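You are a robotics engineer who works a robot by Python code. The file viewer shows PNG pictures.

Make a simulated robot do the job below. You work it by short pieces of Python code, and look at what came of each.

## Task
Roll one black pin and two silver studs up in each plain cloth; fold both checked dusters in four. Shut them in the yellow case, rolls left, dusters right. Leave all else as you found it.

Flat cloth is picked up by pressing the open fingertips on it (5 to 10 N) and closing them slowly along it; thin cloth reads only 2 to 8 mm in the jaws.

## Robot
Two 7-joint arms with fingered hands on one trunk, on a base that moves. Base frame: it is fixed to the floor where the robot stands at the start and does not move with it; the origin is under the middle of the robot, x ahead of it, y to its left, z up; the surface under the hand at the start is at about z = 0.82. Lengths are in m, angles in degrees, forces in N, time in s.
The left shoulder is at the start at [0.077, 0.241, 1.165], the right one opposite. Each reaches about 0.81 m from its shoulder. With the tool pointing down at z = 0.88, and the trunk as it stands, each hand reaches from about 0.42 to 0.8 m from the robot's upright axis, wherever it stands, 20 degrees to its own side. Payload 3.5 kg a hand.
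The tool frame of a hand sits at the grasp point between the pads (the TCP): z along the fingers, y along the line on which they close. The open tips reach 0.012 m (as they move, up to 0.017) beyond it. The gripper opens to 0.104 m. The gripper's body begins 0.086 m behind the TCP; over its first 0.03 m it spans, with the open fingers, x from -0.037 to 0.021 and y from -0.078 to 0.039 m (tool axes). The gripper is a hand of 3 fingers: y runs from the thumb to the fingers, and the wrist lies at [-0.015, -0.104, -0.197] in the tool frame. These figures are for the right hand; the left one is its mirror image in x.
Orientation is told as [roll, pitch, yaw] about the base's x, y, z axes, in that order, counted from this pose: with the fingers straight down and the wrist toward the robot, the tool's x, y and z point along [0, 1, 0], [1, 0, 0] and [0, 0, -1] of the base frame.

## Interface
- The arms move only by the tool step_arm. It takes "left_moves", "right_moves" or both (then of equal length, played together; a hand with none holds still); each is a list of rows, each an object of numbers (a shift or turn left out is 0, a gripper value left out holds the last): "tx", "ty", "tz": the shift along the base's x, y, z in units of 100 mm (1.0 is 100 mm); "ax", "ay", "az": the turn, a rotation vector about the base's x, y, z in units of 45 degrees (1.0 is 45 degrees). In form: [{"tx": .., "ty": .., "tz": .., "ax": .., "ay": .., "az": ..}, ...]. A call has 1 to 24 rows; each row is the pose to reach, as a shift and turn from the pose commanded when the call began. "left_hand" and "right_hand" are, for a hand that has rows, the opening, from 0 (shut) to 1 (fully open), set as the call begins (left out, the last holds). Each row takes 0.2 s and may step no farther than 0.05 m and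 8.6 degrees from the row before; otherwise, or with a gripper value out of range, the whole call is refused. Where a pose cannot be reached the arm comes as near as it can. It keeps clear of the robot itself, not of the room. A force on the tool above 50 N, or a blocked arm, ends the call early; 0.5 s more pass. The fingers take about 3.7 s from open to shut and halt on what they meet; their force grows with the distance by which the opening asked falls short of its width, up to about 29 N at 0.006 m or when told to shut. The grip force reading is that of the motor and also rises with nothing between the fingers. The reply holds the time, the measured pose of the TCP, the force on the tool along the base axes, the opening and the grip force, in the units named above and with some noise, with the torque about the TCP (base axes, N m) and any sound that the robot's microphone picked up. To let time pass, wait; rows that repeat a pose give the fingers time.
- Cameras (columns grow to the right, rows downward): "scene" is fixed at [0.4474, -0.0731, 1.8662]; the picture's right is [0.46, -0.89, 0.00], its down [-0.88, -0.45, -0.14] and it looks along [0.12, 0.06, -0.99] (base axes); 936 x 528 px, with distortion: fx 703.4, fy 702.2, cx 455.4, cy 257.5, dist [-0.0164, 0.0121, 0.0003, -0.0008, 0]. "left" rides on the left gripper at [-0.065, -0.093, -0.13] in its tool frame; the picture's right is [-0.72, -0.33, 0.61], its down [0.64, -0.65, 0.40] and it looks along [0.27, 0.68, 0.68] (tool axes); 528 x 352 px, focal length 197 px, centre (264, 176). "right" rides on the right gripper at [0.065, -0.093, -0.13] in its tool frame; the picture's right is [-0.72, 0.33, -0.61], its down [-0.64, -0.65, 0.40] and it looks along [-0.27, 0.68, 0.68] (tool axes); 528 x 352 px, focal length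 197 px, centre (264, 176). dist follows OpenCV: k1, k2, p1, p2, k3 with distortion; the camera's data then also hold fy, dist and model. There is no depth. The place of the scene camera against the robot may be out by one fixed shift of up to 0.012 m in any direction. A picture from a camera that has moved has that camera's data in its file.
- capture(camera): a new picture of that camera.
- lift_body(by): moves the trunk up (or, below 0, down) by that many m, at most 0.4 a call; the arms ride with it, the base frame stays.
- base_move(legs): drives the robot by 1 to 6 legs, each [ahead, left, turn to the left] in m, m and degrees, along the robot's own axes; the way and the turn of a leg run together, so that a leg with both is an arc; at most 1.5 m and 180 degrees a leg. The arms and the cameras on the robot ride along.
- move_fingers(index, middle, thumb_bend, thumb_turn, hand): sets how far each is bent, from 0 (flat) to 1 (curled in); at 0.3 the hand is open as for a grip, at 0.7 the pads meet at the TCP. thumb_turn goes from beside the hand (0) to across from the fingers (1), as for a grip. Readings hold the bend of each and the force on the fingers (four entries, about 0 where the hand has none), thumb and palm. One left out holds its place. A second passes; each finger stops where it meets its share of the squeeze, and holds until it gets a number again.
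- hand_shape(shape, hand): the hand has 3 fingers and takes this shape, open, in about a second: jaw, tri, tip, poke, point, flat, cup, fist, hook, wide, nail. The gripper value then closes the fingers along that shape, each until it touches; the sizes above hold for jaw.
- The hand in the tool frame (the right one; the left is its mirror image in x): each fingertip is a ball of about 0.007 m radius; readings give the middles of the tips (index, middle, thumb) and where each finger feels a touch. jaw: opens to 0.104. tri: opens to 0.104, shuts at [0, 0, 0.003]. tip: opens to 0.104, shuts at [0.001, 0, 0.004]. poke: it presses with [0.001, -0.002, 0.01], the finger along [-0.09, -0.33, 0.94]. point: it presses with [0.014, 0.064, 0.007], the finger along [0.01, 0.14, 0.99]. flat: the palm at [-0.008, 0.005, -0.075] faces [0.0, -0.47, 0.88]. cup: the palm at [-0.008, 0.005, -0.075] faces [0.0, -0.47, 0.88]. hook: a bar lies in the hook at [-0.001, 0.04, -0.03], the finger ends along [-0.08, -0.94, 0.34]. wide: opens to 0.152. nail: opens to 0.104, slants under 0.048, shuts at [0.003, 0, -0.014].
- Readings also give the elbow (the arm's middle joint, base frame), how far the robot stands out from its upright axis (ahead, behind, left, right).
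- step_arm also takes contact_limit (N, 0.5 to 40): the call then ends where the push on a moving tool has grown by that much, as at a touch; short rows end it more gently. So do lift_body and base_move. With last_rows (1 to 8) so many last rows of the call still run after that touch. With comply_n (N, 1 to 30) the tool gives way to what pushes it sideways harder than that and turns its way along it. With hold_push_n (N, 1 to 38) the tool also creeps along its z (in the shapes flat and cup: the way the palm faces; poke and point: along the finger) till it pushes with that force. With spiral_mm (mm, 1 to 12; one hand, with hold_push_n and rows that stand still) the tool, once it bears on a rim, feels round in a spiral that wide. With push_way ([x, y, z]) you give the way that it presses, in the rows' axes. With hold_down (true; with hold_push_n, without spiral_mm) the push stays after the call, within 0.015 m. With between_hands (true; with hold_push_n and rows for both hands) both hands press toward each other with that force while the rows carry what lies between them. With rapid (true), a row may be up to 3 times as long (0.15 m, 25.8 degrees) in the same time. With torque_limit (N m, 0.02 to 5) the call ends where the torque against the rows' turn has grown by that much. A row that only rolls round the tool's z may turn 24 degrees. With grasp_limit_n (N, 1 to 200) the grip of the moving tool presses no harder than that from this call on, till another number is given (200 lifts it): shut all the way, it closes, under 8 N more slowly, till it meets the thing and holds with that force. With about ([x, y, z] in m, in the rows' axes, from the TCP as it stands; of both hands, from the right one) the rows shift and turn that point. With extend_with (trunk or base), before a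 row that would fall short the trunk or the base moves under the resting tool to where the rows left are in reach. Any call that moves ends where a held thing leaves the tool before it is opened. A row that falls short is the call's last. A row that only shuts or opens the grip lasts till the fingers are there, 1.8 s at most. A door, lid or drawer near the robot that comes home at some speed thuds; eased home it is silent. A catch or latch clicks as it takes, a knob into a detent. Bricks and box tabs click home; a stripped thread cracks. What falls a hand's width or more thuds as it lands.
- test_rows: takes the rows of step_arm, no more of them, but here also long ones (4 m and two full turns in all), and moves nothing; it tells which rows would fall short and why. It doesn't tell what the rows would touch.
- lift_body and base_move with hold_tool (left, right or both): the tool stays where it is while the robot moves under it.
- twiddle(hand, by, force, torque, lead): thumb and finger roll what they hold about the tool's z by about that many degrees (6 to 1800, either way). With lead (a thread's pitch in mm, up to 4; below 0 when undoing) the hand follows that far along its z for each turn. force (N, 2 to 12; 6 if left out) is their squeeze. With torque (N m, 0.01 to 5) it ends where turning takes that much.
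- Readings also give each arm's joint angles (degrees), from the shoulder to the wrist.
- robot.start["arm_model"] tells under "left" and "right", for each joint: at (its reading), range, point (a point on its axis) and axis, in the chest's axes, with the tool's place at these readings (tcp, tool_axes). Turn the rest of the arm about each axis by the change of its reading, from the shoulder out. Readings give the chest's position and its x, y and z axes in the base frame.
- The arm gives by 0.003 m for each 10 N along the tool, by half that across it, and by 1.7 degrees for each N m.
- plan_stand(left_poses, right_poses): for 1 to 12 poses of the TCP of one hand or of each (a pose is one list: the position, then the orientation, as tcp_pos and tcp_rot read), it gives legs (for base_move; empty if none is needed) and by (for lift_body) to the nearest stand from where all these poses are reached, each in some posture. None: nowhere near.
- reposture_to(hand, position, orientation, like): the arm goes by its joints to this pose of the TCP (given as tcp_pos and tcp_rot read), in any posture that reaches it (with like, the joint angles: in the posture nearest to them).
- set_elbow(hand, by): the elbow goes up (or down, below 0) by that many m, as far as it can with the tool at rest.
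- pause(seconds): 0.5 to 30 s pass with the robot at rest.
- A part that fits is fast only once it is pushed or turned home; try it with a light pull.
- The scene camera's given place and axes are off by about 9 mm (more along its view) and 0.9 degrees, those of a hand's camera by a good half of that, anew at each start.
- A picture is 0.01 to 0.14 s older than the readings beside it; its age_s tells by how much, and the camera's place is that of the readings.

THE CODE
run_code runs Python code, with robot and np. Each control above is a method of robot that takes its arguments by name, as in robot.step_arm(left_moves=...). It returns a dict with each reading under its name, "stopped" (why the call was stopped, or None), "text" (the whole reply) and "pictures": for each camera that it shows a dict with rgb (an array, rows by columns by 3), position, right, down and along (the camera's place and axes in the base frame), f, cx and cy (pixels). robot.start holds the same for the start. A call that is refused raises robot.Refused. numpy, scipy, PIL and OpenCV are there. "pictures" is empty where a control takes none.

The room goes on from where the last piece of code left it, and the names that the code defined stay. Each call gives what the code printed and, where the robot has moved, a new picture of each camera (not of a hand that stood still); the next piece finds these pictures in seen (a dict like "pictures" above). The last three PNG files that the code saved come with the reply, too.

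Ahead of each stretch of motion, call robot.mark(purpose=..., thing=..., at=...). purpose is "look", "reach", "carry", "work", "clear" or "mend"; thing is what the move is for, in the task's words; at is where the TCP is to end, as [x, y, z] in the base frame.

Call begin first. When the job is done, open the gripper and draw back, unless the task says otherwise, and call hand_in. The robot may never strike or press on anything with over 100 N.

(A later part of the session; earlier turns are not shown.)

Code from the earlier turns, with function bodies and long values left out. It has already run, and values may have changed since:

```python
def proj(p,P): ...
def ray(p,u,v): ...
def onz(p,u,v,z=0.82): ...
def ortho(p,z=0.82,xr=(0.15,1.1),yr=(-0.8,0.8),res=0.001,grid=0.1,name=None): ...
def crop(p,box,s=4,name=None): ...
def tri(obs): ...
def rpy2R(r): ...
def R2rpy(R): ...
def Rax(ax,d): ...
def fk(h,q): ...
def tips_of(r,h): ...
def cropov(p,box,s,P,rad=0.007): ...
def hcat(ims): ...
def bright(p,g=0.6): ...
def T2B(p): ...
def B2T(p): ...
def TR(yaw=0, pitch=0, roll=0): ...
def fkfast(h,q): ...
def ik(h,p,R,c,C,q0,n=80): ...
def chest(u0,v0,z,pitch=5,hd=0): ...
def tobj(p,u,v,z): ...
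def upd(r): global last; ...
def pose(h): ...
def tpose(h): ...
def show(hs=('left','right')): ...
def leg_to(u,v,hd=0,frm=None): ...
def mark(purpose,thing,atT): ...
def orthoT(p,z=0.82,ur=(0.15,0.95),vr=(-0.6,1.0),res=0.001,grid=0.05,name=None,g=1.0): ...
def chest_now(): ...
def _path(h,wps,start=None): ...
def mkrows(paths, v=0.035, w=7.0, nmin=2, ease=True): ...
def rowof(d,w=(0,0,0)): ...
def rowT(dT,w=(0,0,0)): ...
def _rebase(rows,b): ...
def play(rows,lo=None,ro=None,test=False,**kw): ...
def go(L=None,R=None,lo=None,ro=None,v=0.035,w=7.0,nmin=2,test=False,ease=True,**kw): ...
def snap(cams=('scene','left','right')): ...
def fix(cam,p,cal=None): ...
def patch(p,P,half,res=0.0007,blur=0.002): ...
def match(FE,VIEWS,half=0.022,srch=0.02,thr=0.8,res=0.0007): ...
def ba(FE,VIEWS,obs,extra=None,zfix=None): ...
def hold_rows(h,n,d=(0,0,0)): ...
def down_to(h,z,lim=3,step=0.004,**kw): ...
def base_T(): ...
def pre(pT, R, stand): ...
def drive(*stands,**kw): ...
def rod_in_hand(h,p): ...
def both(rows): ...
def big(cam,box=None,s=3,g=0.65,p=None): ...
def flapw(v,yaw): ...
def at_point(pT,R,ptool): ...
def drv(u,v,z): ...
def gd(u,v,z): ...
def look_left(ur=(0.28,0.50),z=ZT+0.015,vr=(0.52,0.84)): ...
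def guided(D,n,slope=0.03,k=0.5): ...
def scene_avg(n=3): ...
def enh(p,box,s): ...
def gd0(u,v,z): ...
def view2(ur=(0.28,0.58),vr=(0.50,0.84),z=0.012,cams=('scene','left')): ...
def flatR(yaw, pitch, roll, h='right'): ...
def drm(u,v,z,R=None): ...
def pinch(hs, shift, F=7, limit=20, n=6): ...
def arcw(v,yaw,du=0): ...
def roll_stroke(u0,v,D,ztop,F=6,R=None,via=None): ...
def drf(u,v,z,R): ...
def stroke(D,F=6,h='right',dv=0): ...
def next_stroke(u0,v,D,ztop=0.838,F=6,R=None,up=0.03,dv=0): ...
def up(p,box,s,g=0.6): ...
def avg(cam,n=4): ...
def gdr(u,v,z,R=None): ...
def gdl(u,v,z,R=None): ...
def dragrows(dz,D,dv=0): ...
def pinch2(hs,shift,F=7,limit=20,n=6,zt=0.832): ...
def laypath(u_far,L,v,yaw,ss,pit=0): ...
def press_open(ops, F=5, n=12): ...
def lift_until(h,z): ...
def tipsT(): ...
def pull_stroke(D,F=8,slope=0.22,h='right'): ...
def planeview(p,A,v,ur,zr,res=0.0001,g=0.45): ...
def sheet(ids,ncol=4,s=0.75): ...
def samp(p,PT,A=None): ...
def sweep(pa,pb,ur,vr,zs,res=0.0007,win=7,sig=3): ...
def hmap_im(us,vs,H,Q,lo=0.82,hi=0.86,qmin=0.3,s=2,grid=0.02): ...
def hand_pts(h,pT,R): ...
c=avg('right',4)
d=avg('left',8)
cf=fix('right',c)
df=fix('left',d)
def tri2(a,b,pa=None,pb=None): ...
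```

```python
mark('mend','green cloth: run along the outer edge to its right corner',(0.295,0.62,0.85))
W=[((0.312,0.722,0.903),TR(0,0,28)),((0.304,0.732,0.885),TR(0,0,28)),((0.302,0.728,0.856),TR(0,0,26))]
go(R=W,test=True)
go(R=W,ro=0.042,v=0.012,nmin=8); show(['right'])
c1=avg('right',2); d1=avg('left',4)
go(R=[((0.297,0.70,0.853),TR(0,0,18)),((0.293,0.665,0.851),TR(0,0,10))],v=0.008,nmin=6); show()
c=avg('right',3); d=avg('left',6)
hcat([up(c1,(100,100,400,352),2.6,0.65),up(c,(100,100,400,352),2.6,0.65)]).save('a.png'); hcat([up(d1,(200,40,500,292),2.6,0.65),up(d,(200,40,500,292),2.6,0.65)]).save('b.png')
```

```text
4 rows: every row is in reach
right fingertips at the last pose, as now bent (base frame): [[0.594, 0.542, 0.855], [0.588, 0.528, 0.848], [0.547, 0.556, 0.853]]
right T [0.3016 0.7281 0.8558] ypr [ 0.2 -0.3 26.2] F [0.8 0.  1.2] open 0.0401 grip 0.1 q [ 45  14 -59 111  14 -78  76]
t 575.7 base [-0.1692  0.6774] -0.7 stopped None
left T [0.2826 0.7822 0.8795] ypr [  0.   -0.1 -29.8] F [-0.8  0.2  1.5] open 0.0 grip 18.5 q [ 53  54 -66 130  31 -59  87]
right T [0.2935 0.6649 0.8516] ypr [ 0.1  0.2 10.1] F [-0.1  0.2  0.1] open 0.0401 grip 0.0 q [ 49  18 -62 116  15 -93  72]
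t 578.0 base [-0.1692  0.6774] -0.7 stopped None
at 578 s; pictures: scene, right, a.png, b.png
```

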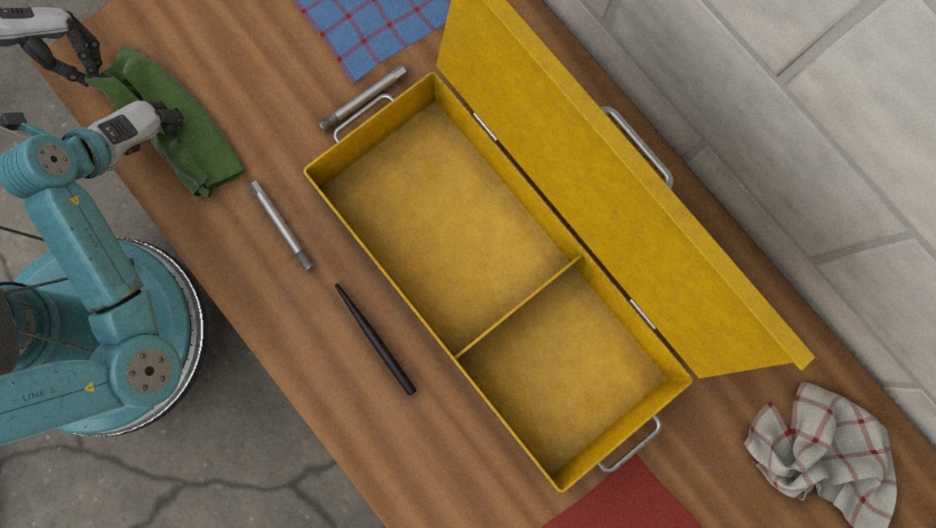

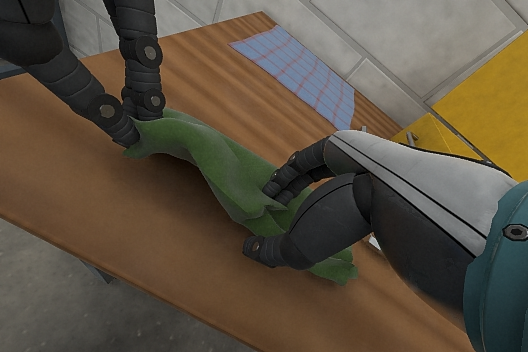

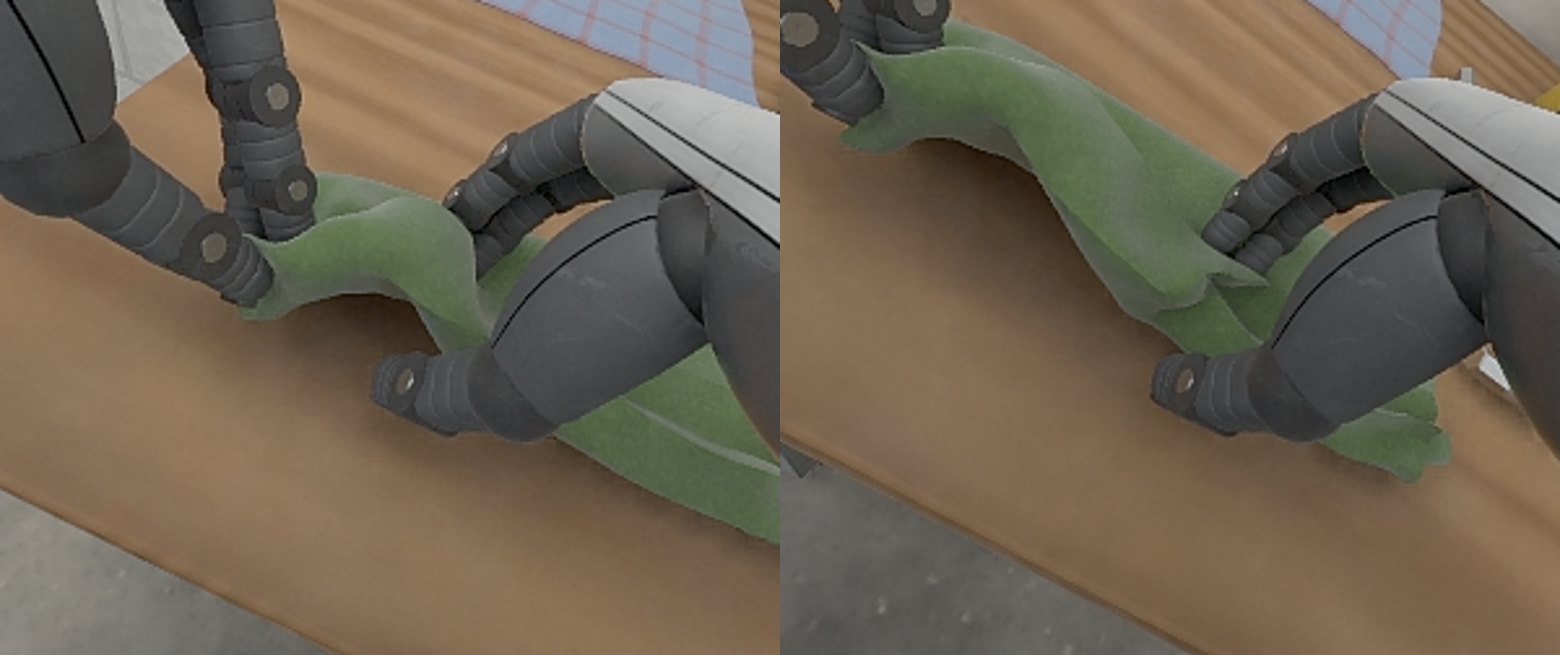

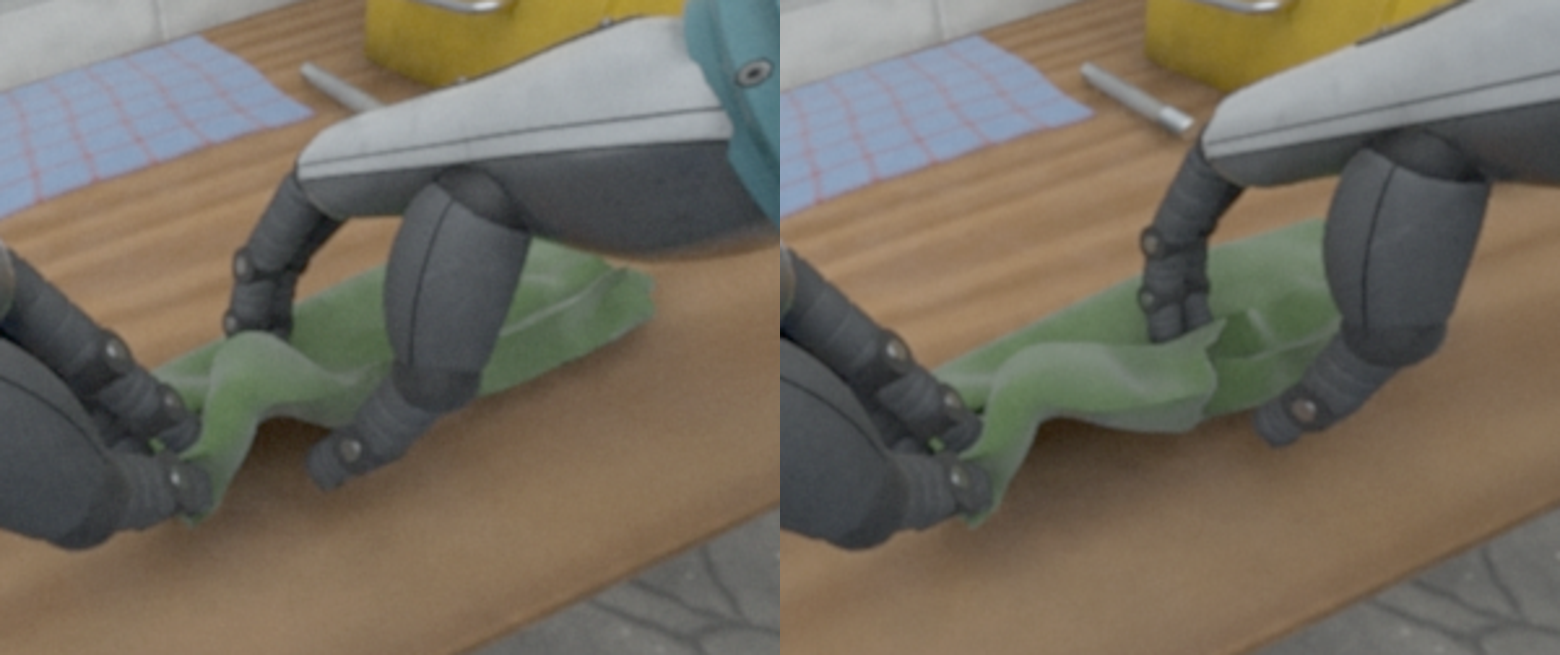

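```python
go(R=[((0.289,0.645,0.851),TR(0,0,4)),((0.285,0.612,0.851),TR(0,0,0))],L=[((0.283,0.80,0.872),TR(0,0,-22)),((0.283,0.808,0.865),TR(0,0,-12))],v=0.007,nmin=6); show()
c=avg('right',3); d=avg('left',6)
up(c,(0,50,400,352),3,0.65).save('a.png'); up(d,(200,0,528,292),3,0.65).save('b.png')
orthoT(fix('scene',avg('scene',6)),z=0.845,ur=(0.22,0.42),vr=(0.52,0.85),res=0.0003,grid=0.02,g=0.6).save('c.png')
```

```text
left T [0.2832 0.8077 0.8656] ypr [  0.1   0.  -12.1] F [-0.7 -0.4  2.2] open 0.0 grip 17.8 q [ 59  49 -70 130  29 -78  81]
right T [0.2851 0.6116 0.8508] ypr [ 0.1  0.  -0.1] F [ 0.1  0.6 -0.4] open 0.0401 grip 0.1 q [  51   23  -64  120   15 -101   68]
t 580.6 base [-0.1692  0.6774] -0.7 stopped None
at 581 s; pictures: scene, right, left, a.png, b.png, c.png
```

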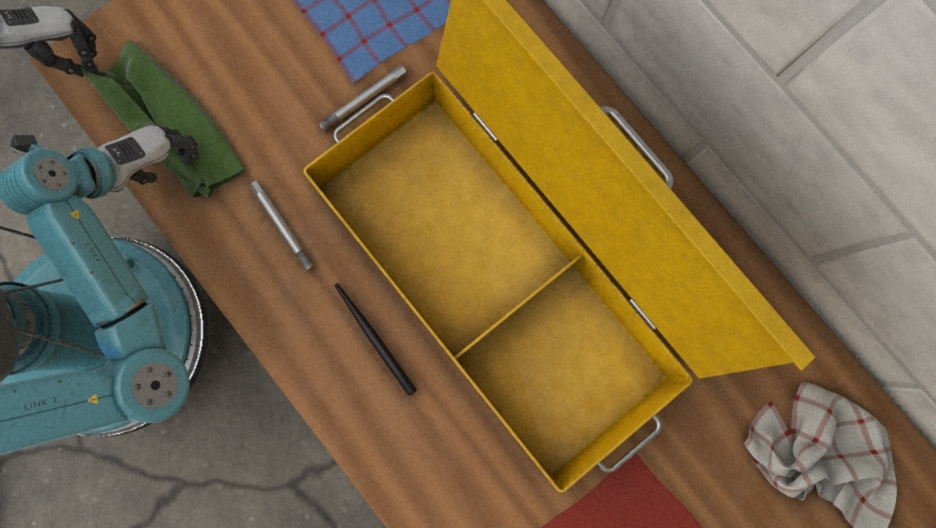

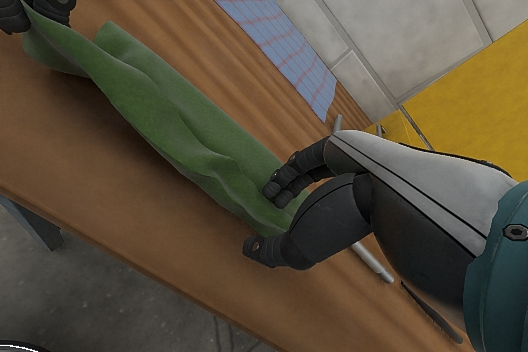

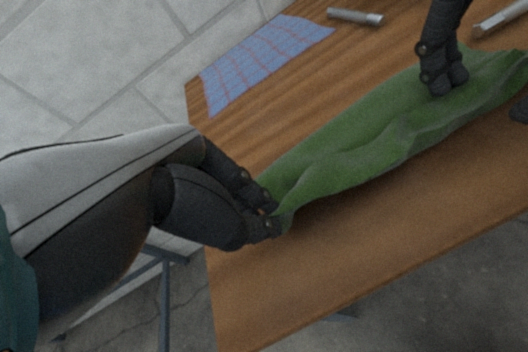

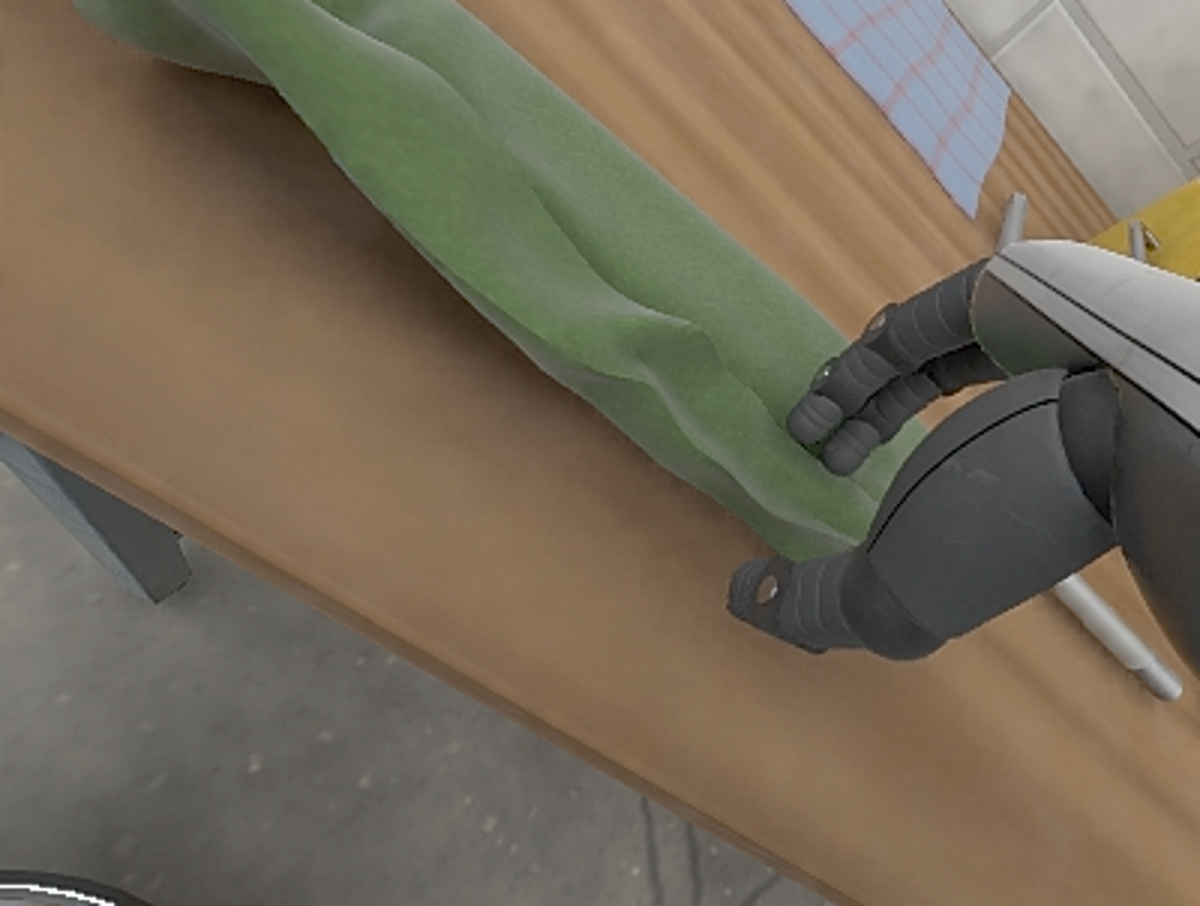

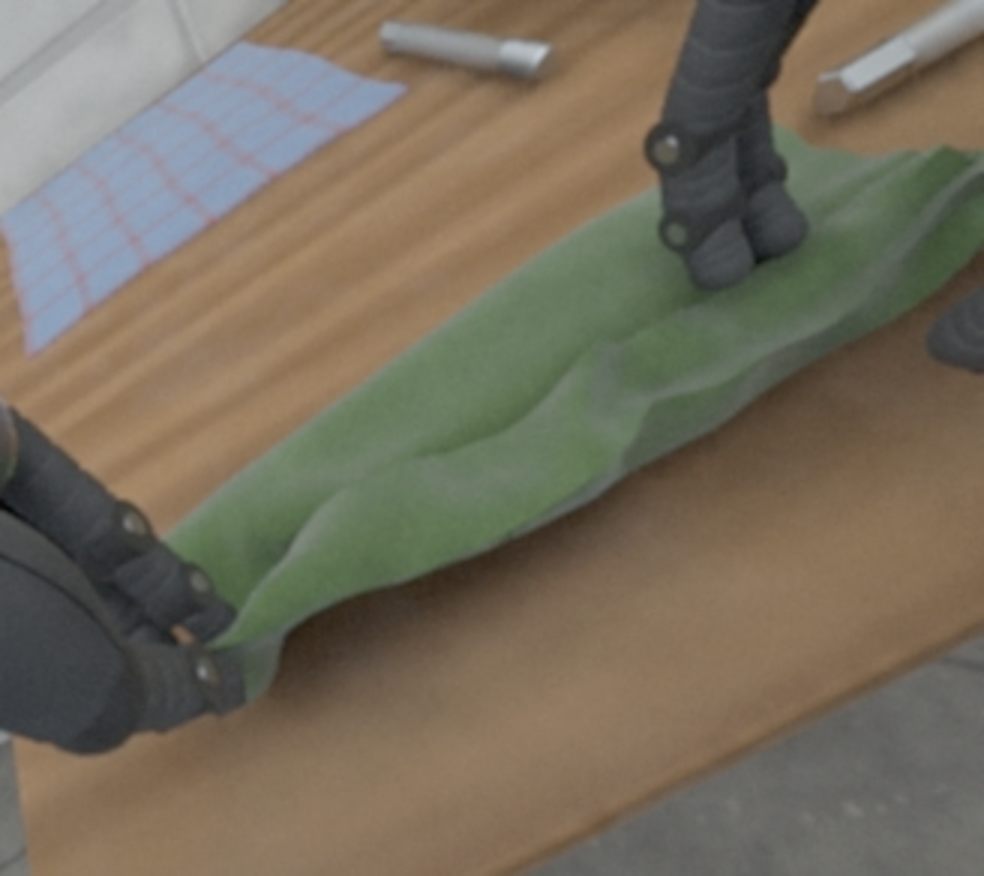

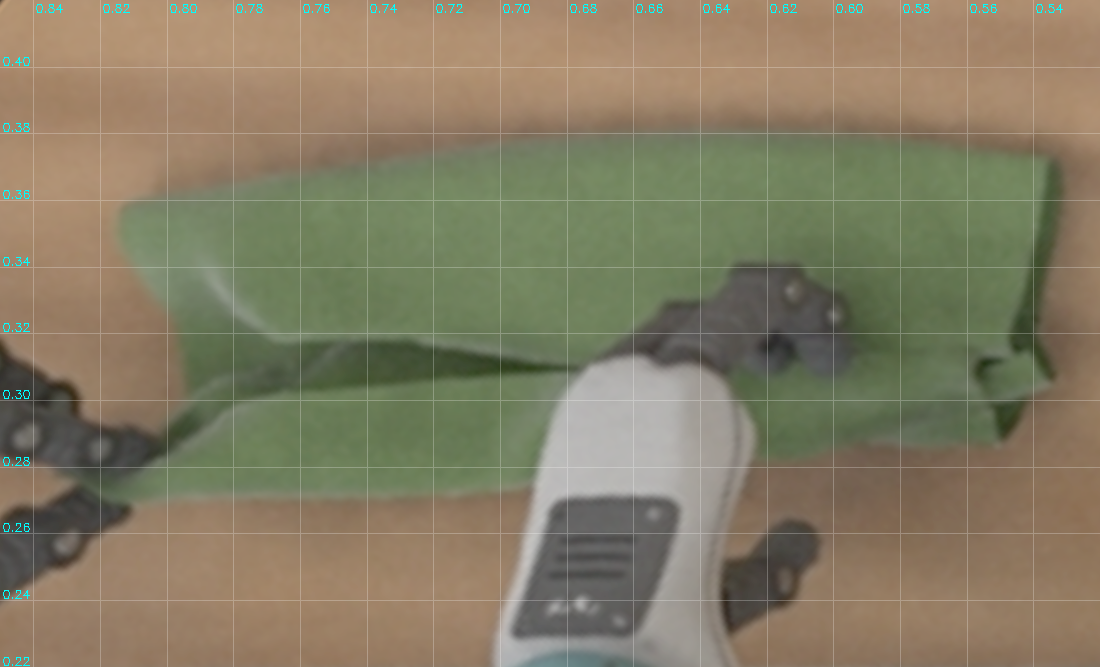

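```python
mark('mend','green cloth: pinch the outer end, right part',(0.281,0.60,0.838))
go(R=[((0.295,0.602,0.851),TR(0,0))],v=0.006,nmin=2)
p0,_=tpose('right')
tr=[(-0.001,-0.001),(-0.003,-0.002),(-0.005,-0.005),(-0.007,-0.009),(-0.009,-0.012),(-0.011,-0.013),(-0.012,-0.013),(-0.012,-0.013),(-0.012,-0.013)]
play({'right':[rowT((a,0,b)) for a,b in tr]},ro=0,grasp_limit_n=20); show(['right'])
b=snap(('right',))['right']; b2=avg('left',4)
go(R=[((0.287,0.598,0.866),TR(0,0))],L=[((0.286,0.806,0.868),TR(0,0,0))],v=0.008,nmin=4); show()
c=avg('right',3); d=avg('left',6)
hcat([up(b,(100,100,400,352),2.6,0.65),up(c,(100,100,400,352),2.6,0.65)]).save('a.png'); hcat([up(b2,(228,0,528,252),2.6,0.65),up(d,(228,0,528,252),2.6,0.65)]).save('b.png')
orthoT(fix('scene',avg('scene',6)),z=0.845,ur=(0.22,0.42),vr=(0.52,0.85),res=0.0003,grid=0.02,g=0.6).save('c.png')
```

```text
right T [0.2832 0.6022 0.8377] ypr [ 0.1  0.1 -0.1] F [0.7 0.5 0.2] open 0.0 grip 19.4 q [ 49  25 -65 120  14 -98  68]
t 584.1 base [-0.1692  0.6774] -0.7 stopped None
left T [0.2857 0.8061 0.8681] ypr [0.1 0.  0.2] F [ 0.1 -0.3  1.1] open 0.0 grip 17.6 q [ 65  40 -75 128  28 -93  78]
right T [0.2863 0.5984 0.8664] ypr [-0.4  0.  -0.1] F [ 0.2  0.4 -0.9] open 0.0 grip 19.8 q [  52   25  -62  123   17 -103   67]
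t 586.1 base [-0.1692  0.6774] -0.7 stopped None
at 586 s; pictures: scene, right, left, a.png, b.png, c.png
```

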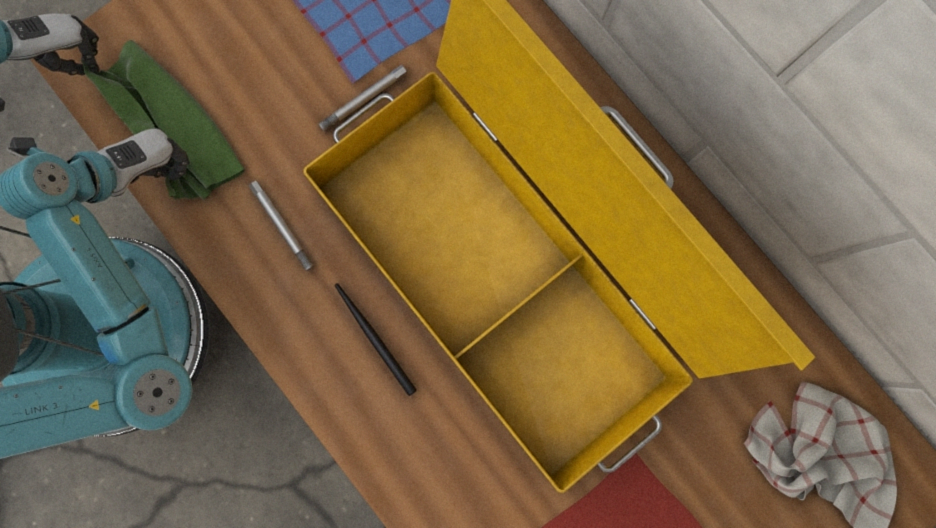

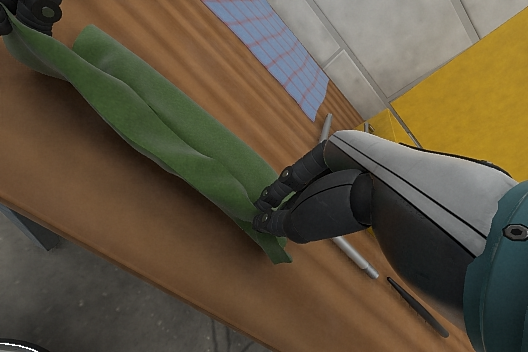

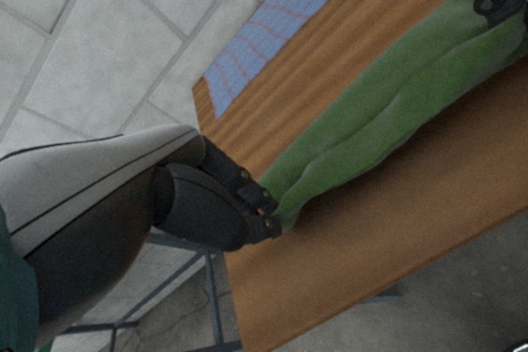

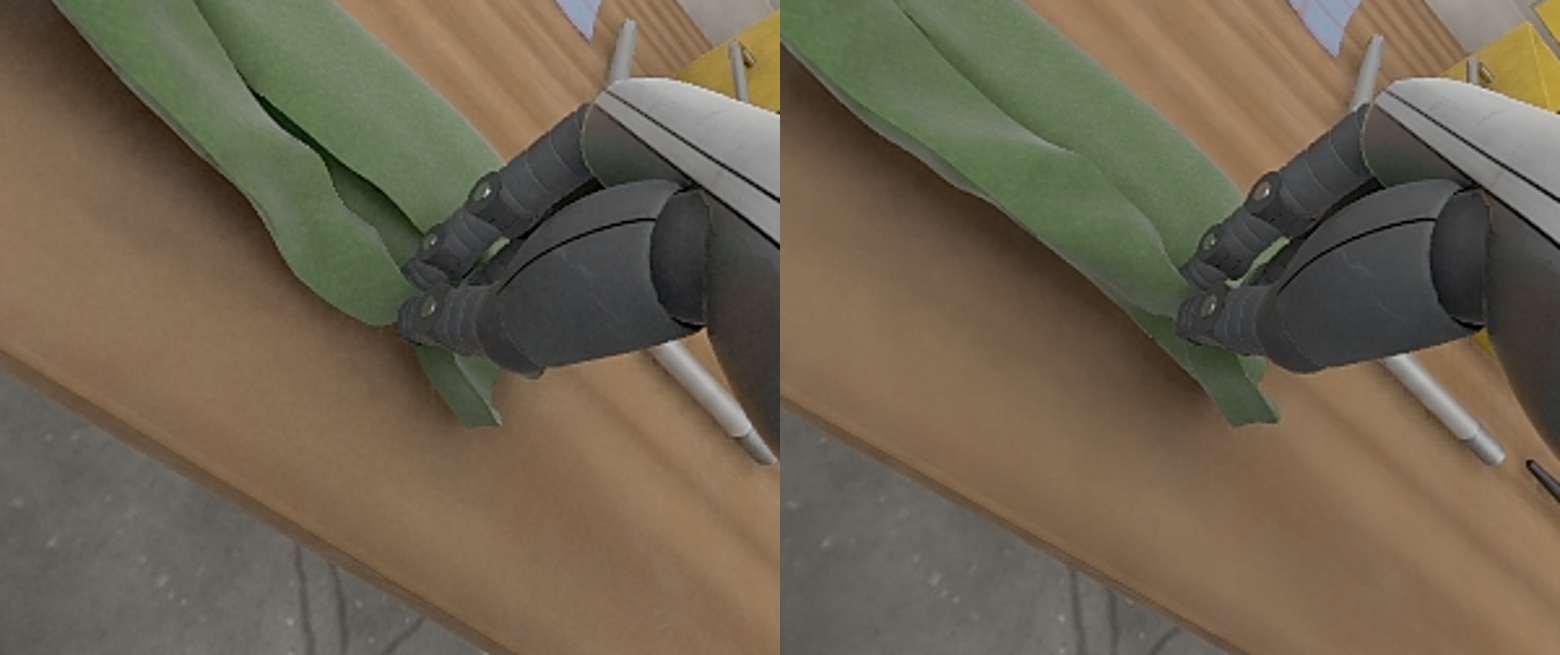

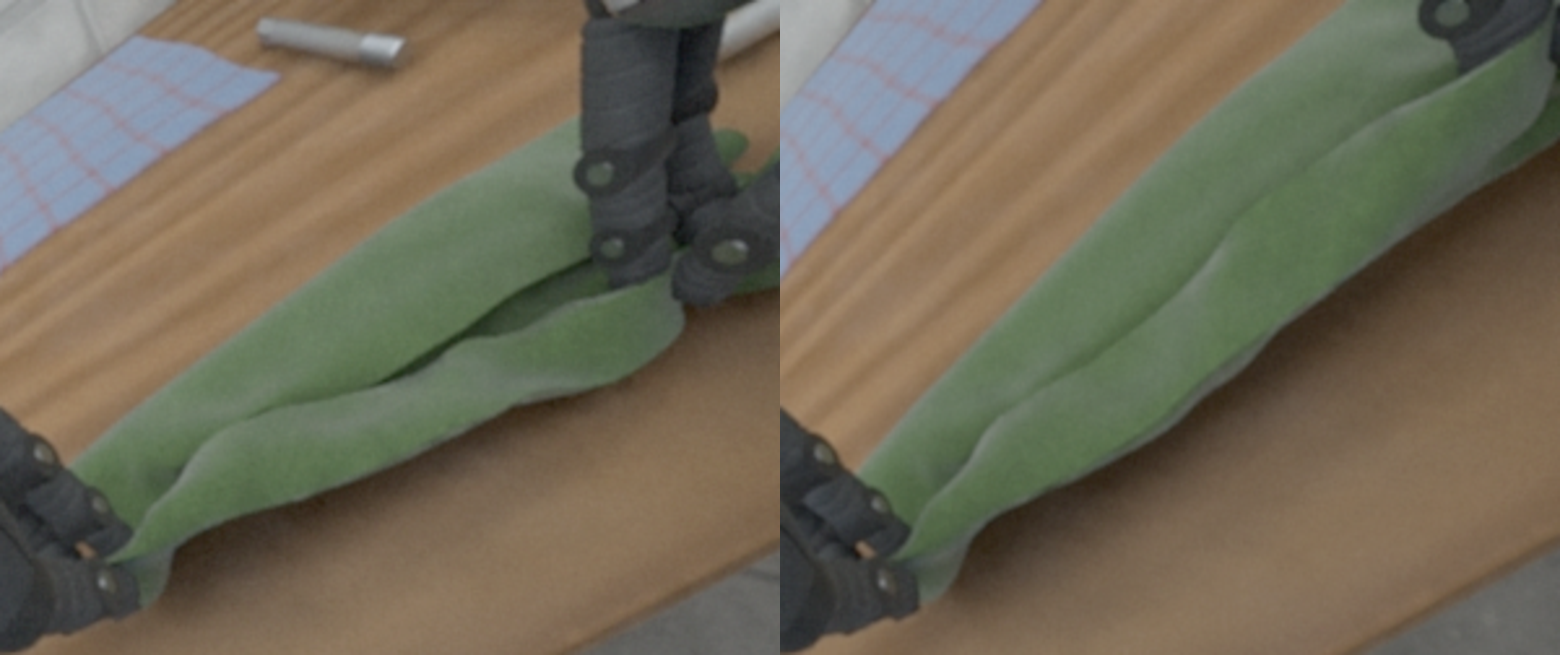

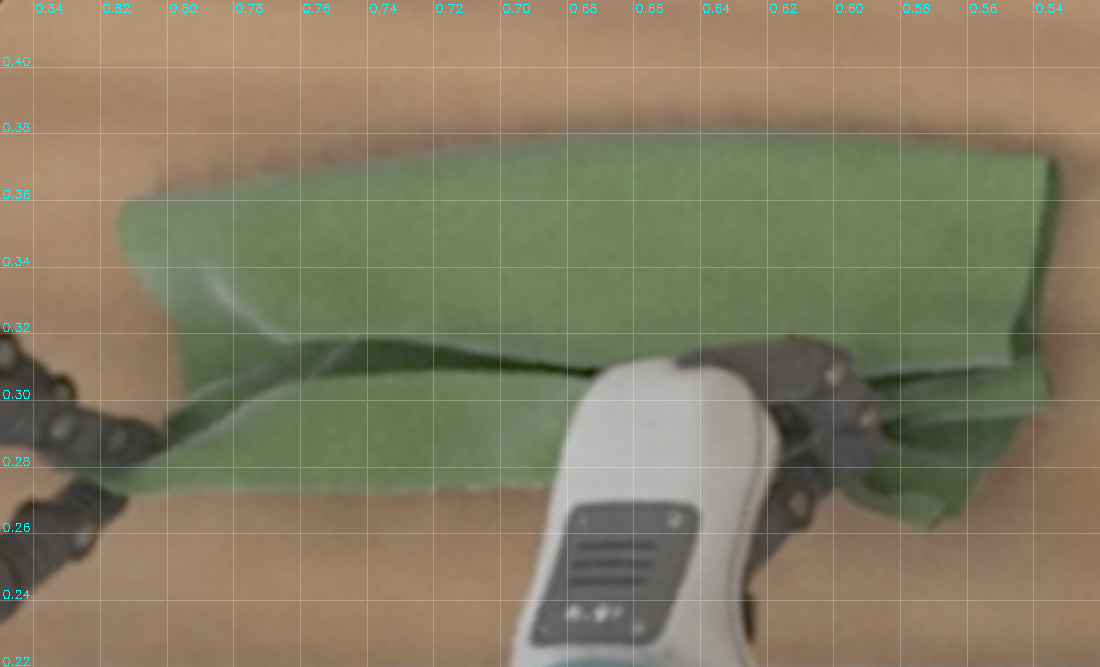

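```python
mark('work','green cloth: draw the outer layer tight over the roll',(0.372,0.70,0.853))
go(L=[((0.31,0.803,0.884),TR(0,0)),((0.345,0.802,0.878),TR(0,0)),((0.365,0.80,0.860),TR(0,0))],R=[((0.308,0.593,0.884),TR(0,0)),((0.343,0.590,0.878),TR(0,0)),((0.365,0.588,0.860),TR(0,0))],v=0.010,nmin=6); show()
c=avg('right',3); d=avg('left',6)
up(c,(0,0,400,352),2.8,0.65).save('a.png'); up(d,(200,0,528,352),2.8,0.65).save('b.png')
orthoT(fix('scene',avg('scene',6)),z=0.84,ur=(0.26,0.44),vr=(0.52,0.85),res=0.0003,grid=0.02,g=0.6).save('c.png')
```

```text
left T [0.3647 0.7998 0.8603] ypr [0.1 0.  0.1] F [-0.5 -0.2  2. ] open 0.0 grip 18.1 q [ 68  35 -73 110  31 -83  70]
right T [0.3649 0.5876 0.8598] ypr [ 0.1 -0.2  0.3] F [-0.3  0.3 -0.2] open 0.0 grip 19.8 q [ 56  24 -59 106  21 -91  60]
t 588.8 base [-0.1692  0.6774] -0.7 stopped None
at 589 s; pictures: scene, right, left, a.png, b.png, c.png
```

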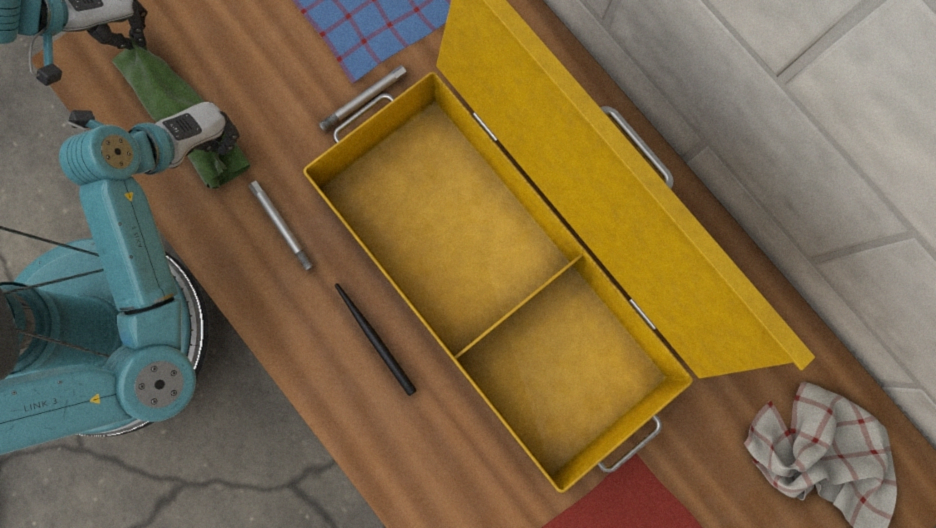

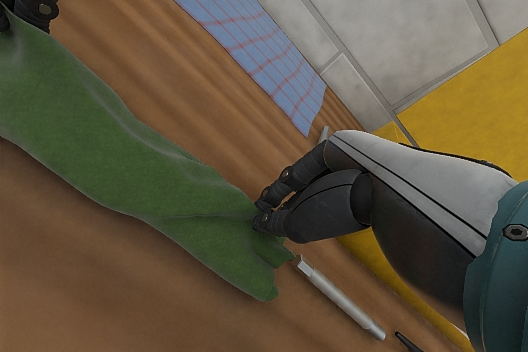

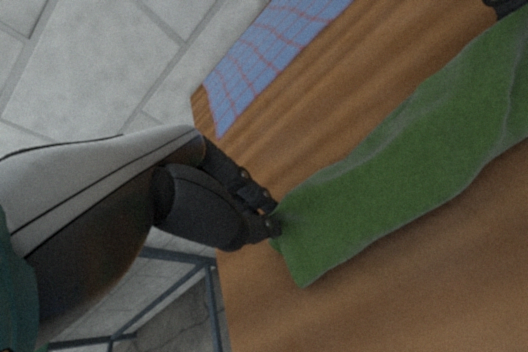

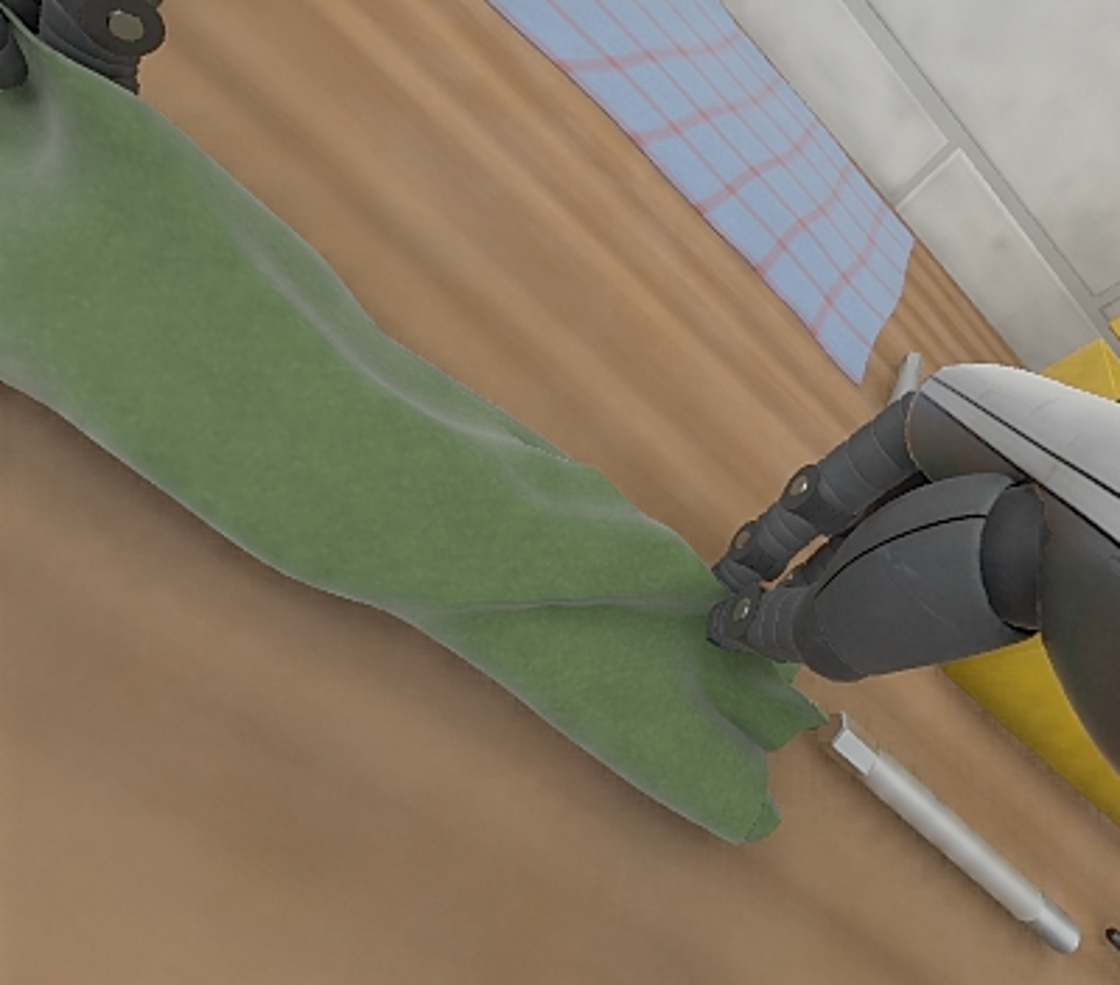

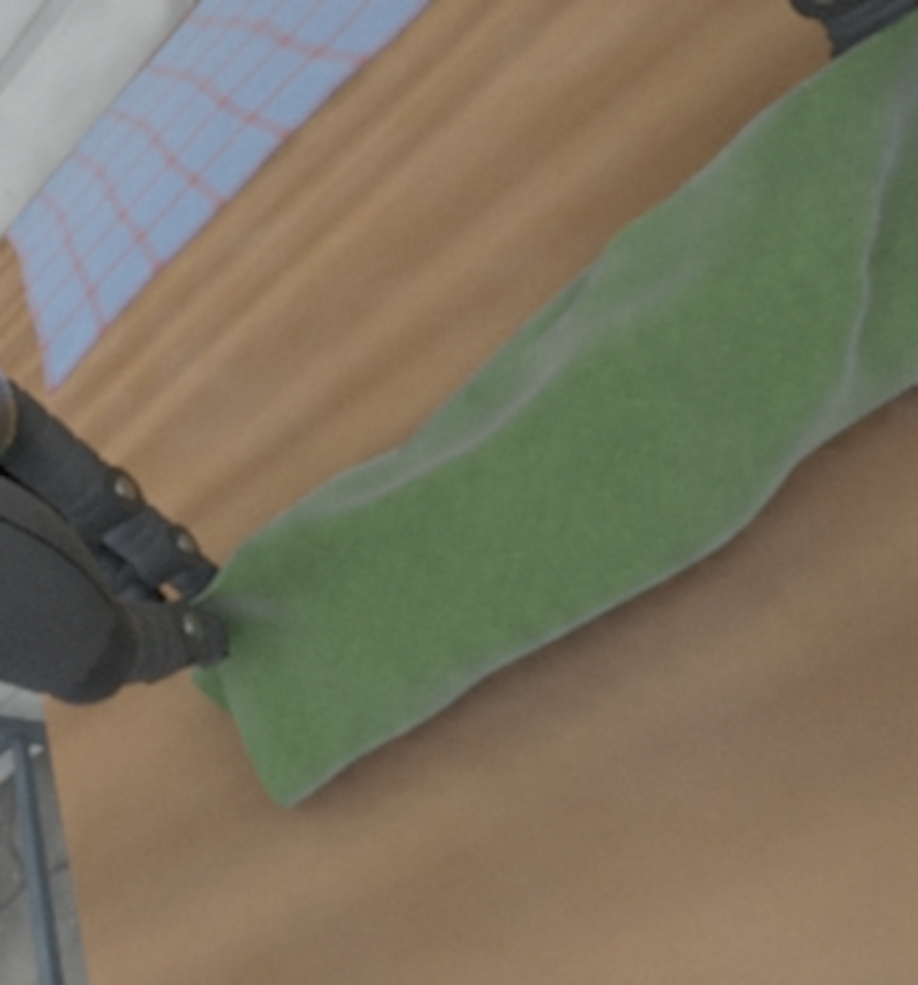

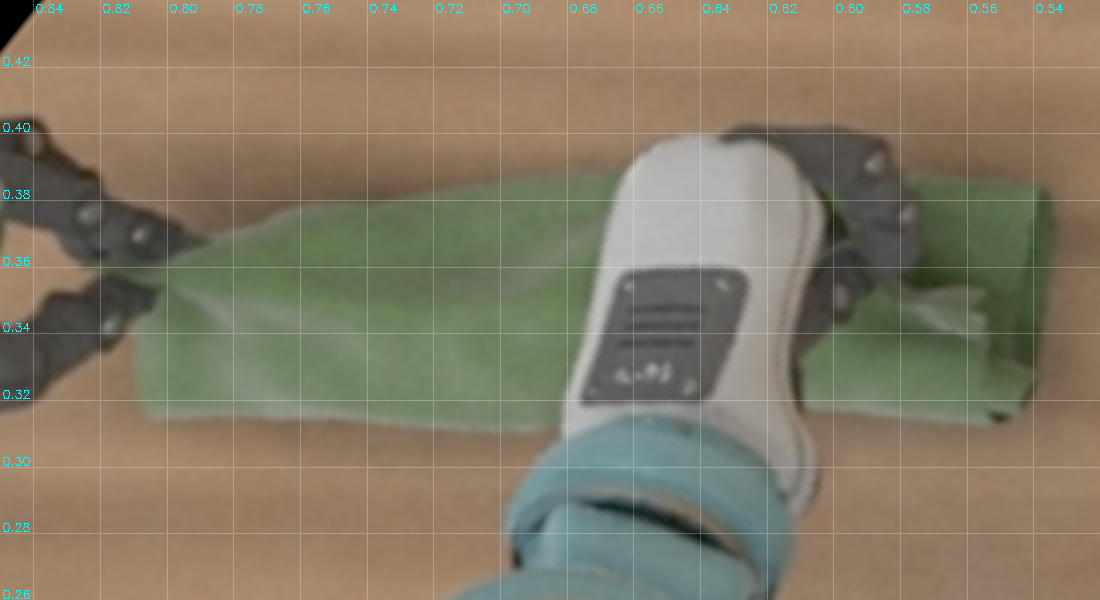

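```python
mark('work','green cloth: lay the outer end down',(0.39,0.70,0.842))
go(L=[((0.380,0.803,0.850),TR(0,0)),((0.388,0.805,0.841),TR(0,0))],R=[((0.380,0.585,0.850),TR(0,0)),((0.388,0.583,0.841),TR(0,0))],v=0.006,nmin=4); show()
c0=avg('right',2); d0=avg('left',4)
mark('clear','green roll',(0.40,0.70,0.88))
rows=[rowT(x) for x in ((0.004,0,0),(0.008,0,0),(0.012,0,0.001),(0.016,0,0.004),(0.018,0,0.012),(0.016,0,0.024),(0.008,0,0.036),(-0.005,0,0.044),(-0.018,0,0.048),(-0.026,0,0.05),(-0.028,0,0.05))]
play(both(rows),lo=0.06,ro=0.06); show()
c=avg('right',4); d=avg('left',6)
hcat([up(c0,(0,0,330,352),2.3,0.65),up(c,(0,0,330,352),2.3,0.65)]).save('a.png'); hcat([up(d0,(200,0,528,352),2.3,0.65),up(d,(200,0,528,352),2.3,0.65)]).save('b.png')
orthoT(fix('scene',avg('scene',6)),z=0.84,ur=(0.28,0.46),vr=(0.52,0.85),res=0.0003,grid=0.02,g=0.6).save('c.png')
```

```text
left T [0.3879 0.8048 0.8411] ypr [-0.3 -0.3 -0.2] F [-0.9 -2.7  1.6] open 0.0 grip 18.0 q [ 67  34 -74 103  30 -77  67]
right T [0.3884 0.5838 0.8417] ypr [0.2 0.1 0. ] F [-1.   1.6  1.7] open 0.0 grip 19.8 q [ 57  23 -59  99  21 -85  57]
t 590.5 base [-0.1692  0.6774] -0.7 stopped None
left T [0.3605 0.805  0.8909] ypr [-0.3 -0.3 -0.2] F [ 0.8 -0.6  1.3] open 0.0607 grip 0.2 q [ 71  37 -72 113  34 -86  70]
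right T [0.3601 0.583  0.8911] ypr [ 0.1  0.1 -0.1] F [ 0.2 -0.  -0.7] open 0.0605 grip 0.1 q [ 59  24 -57 110  24 -96  59]
t 593.2 base [-0.1692  0.6774] -0.7 stopped None
at 593 s; pictures: scene, right, left, a.png, b.png, c.png
```

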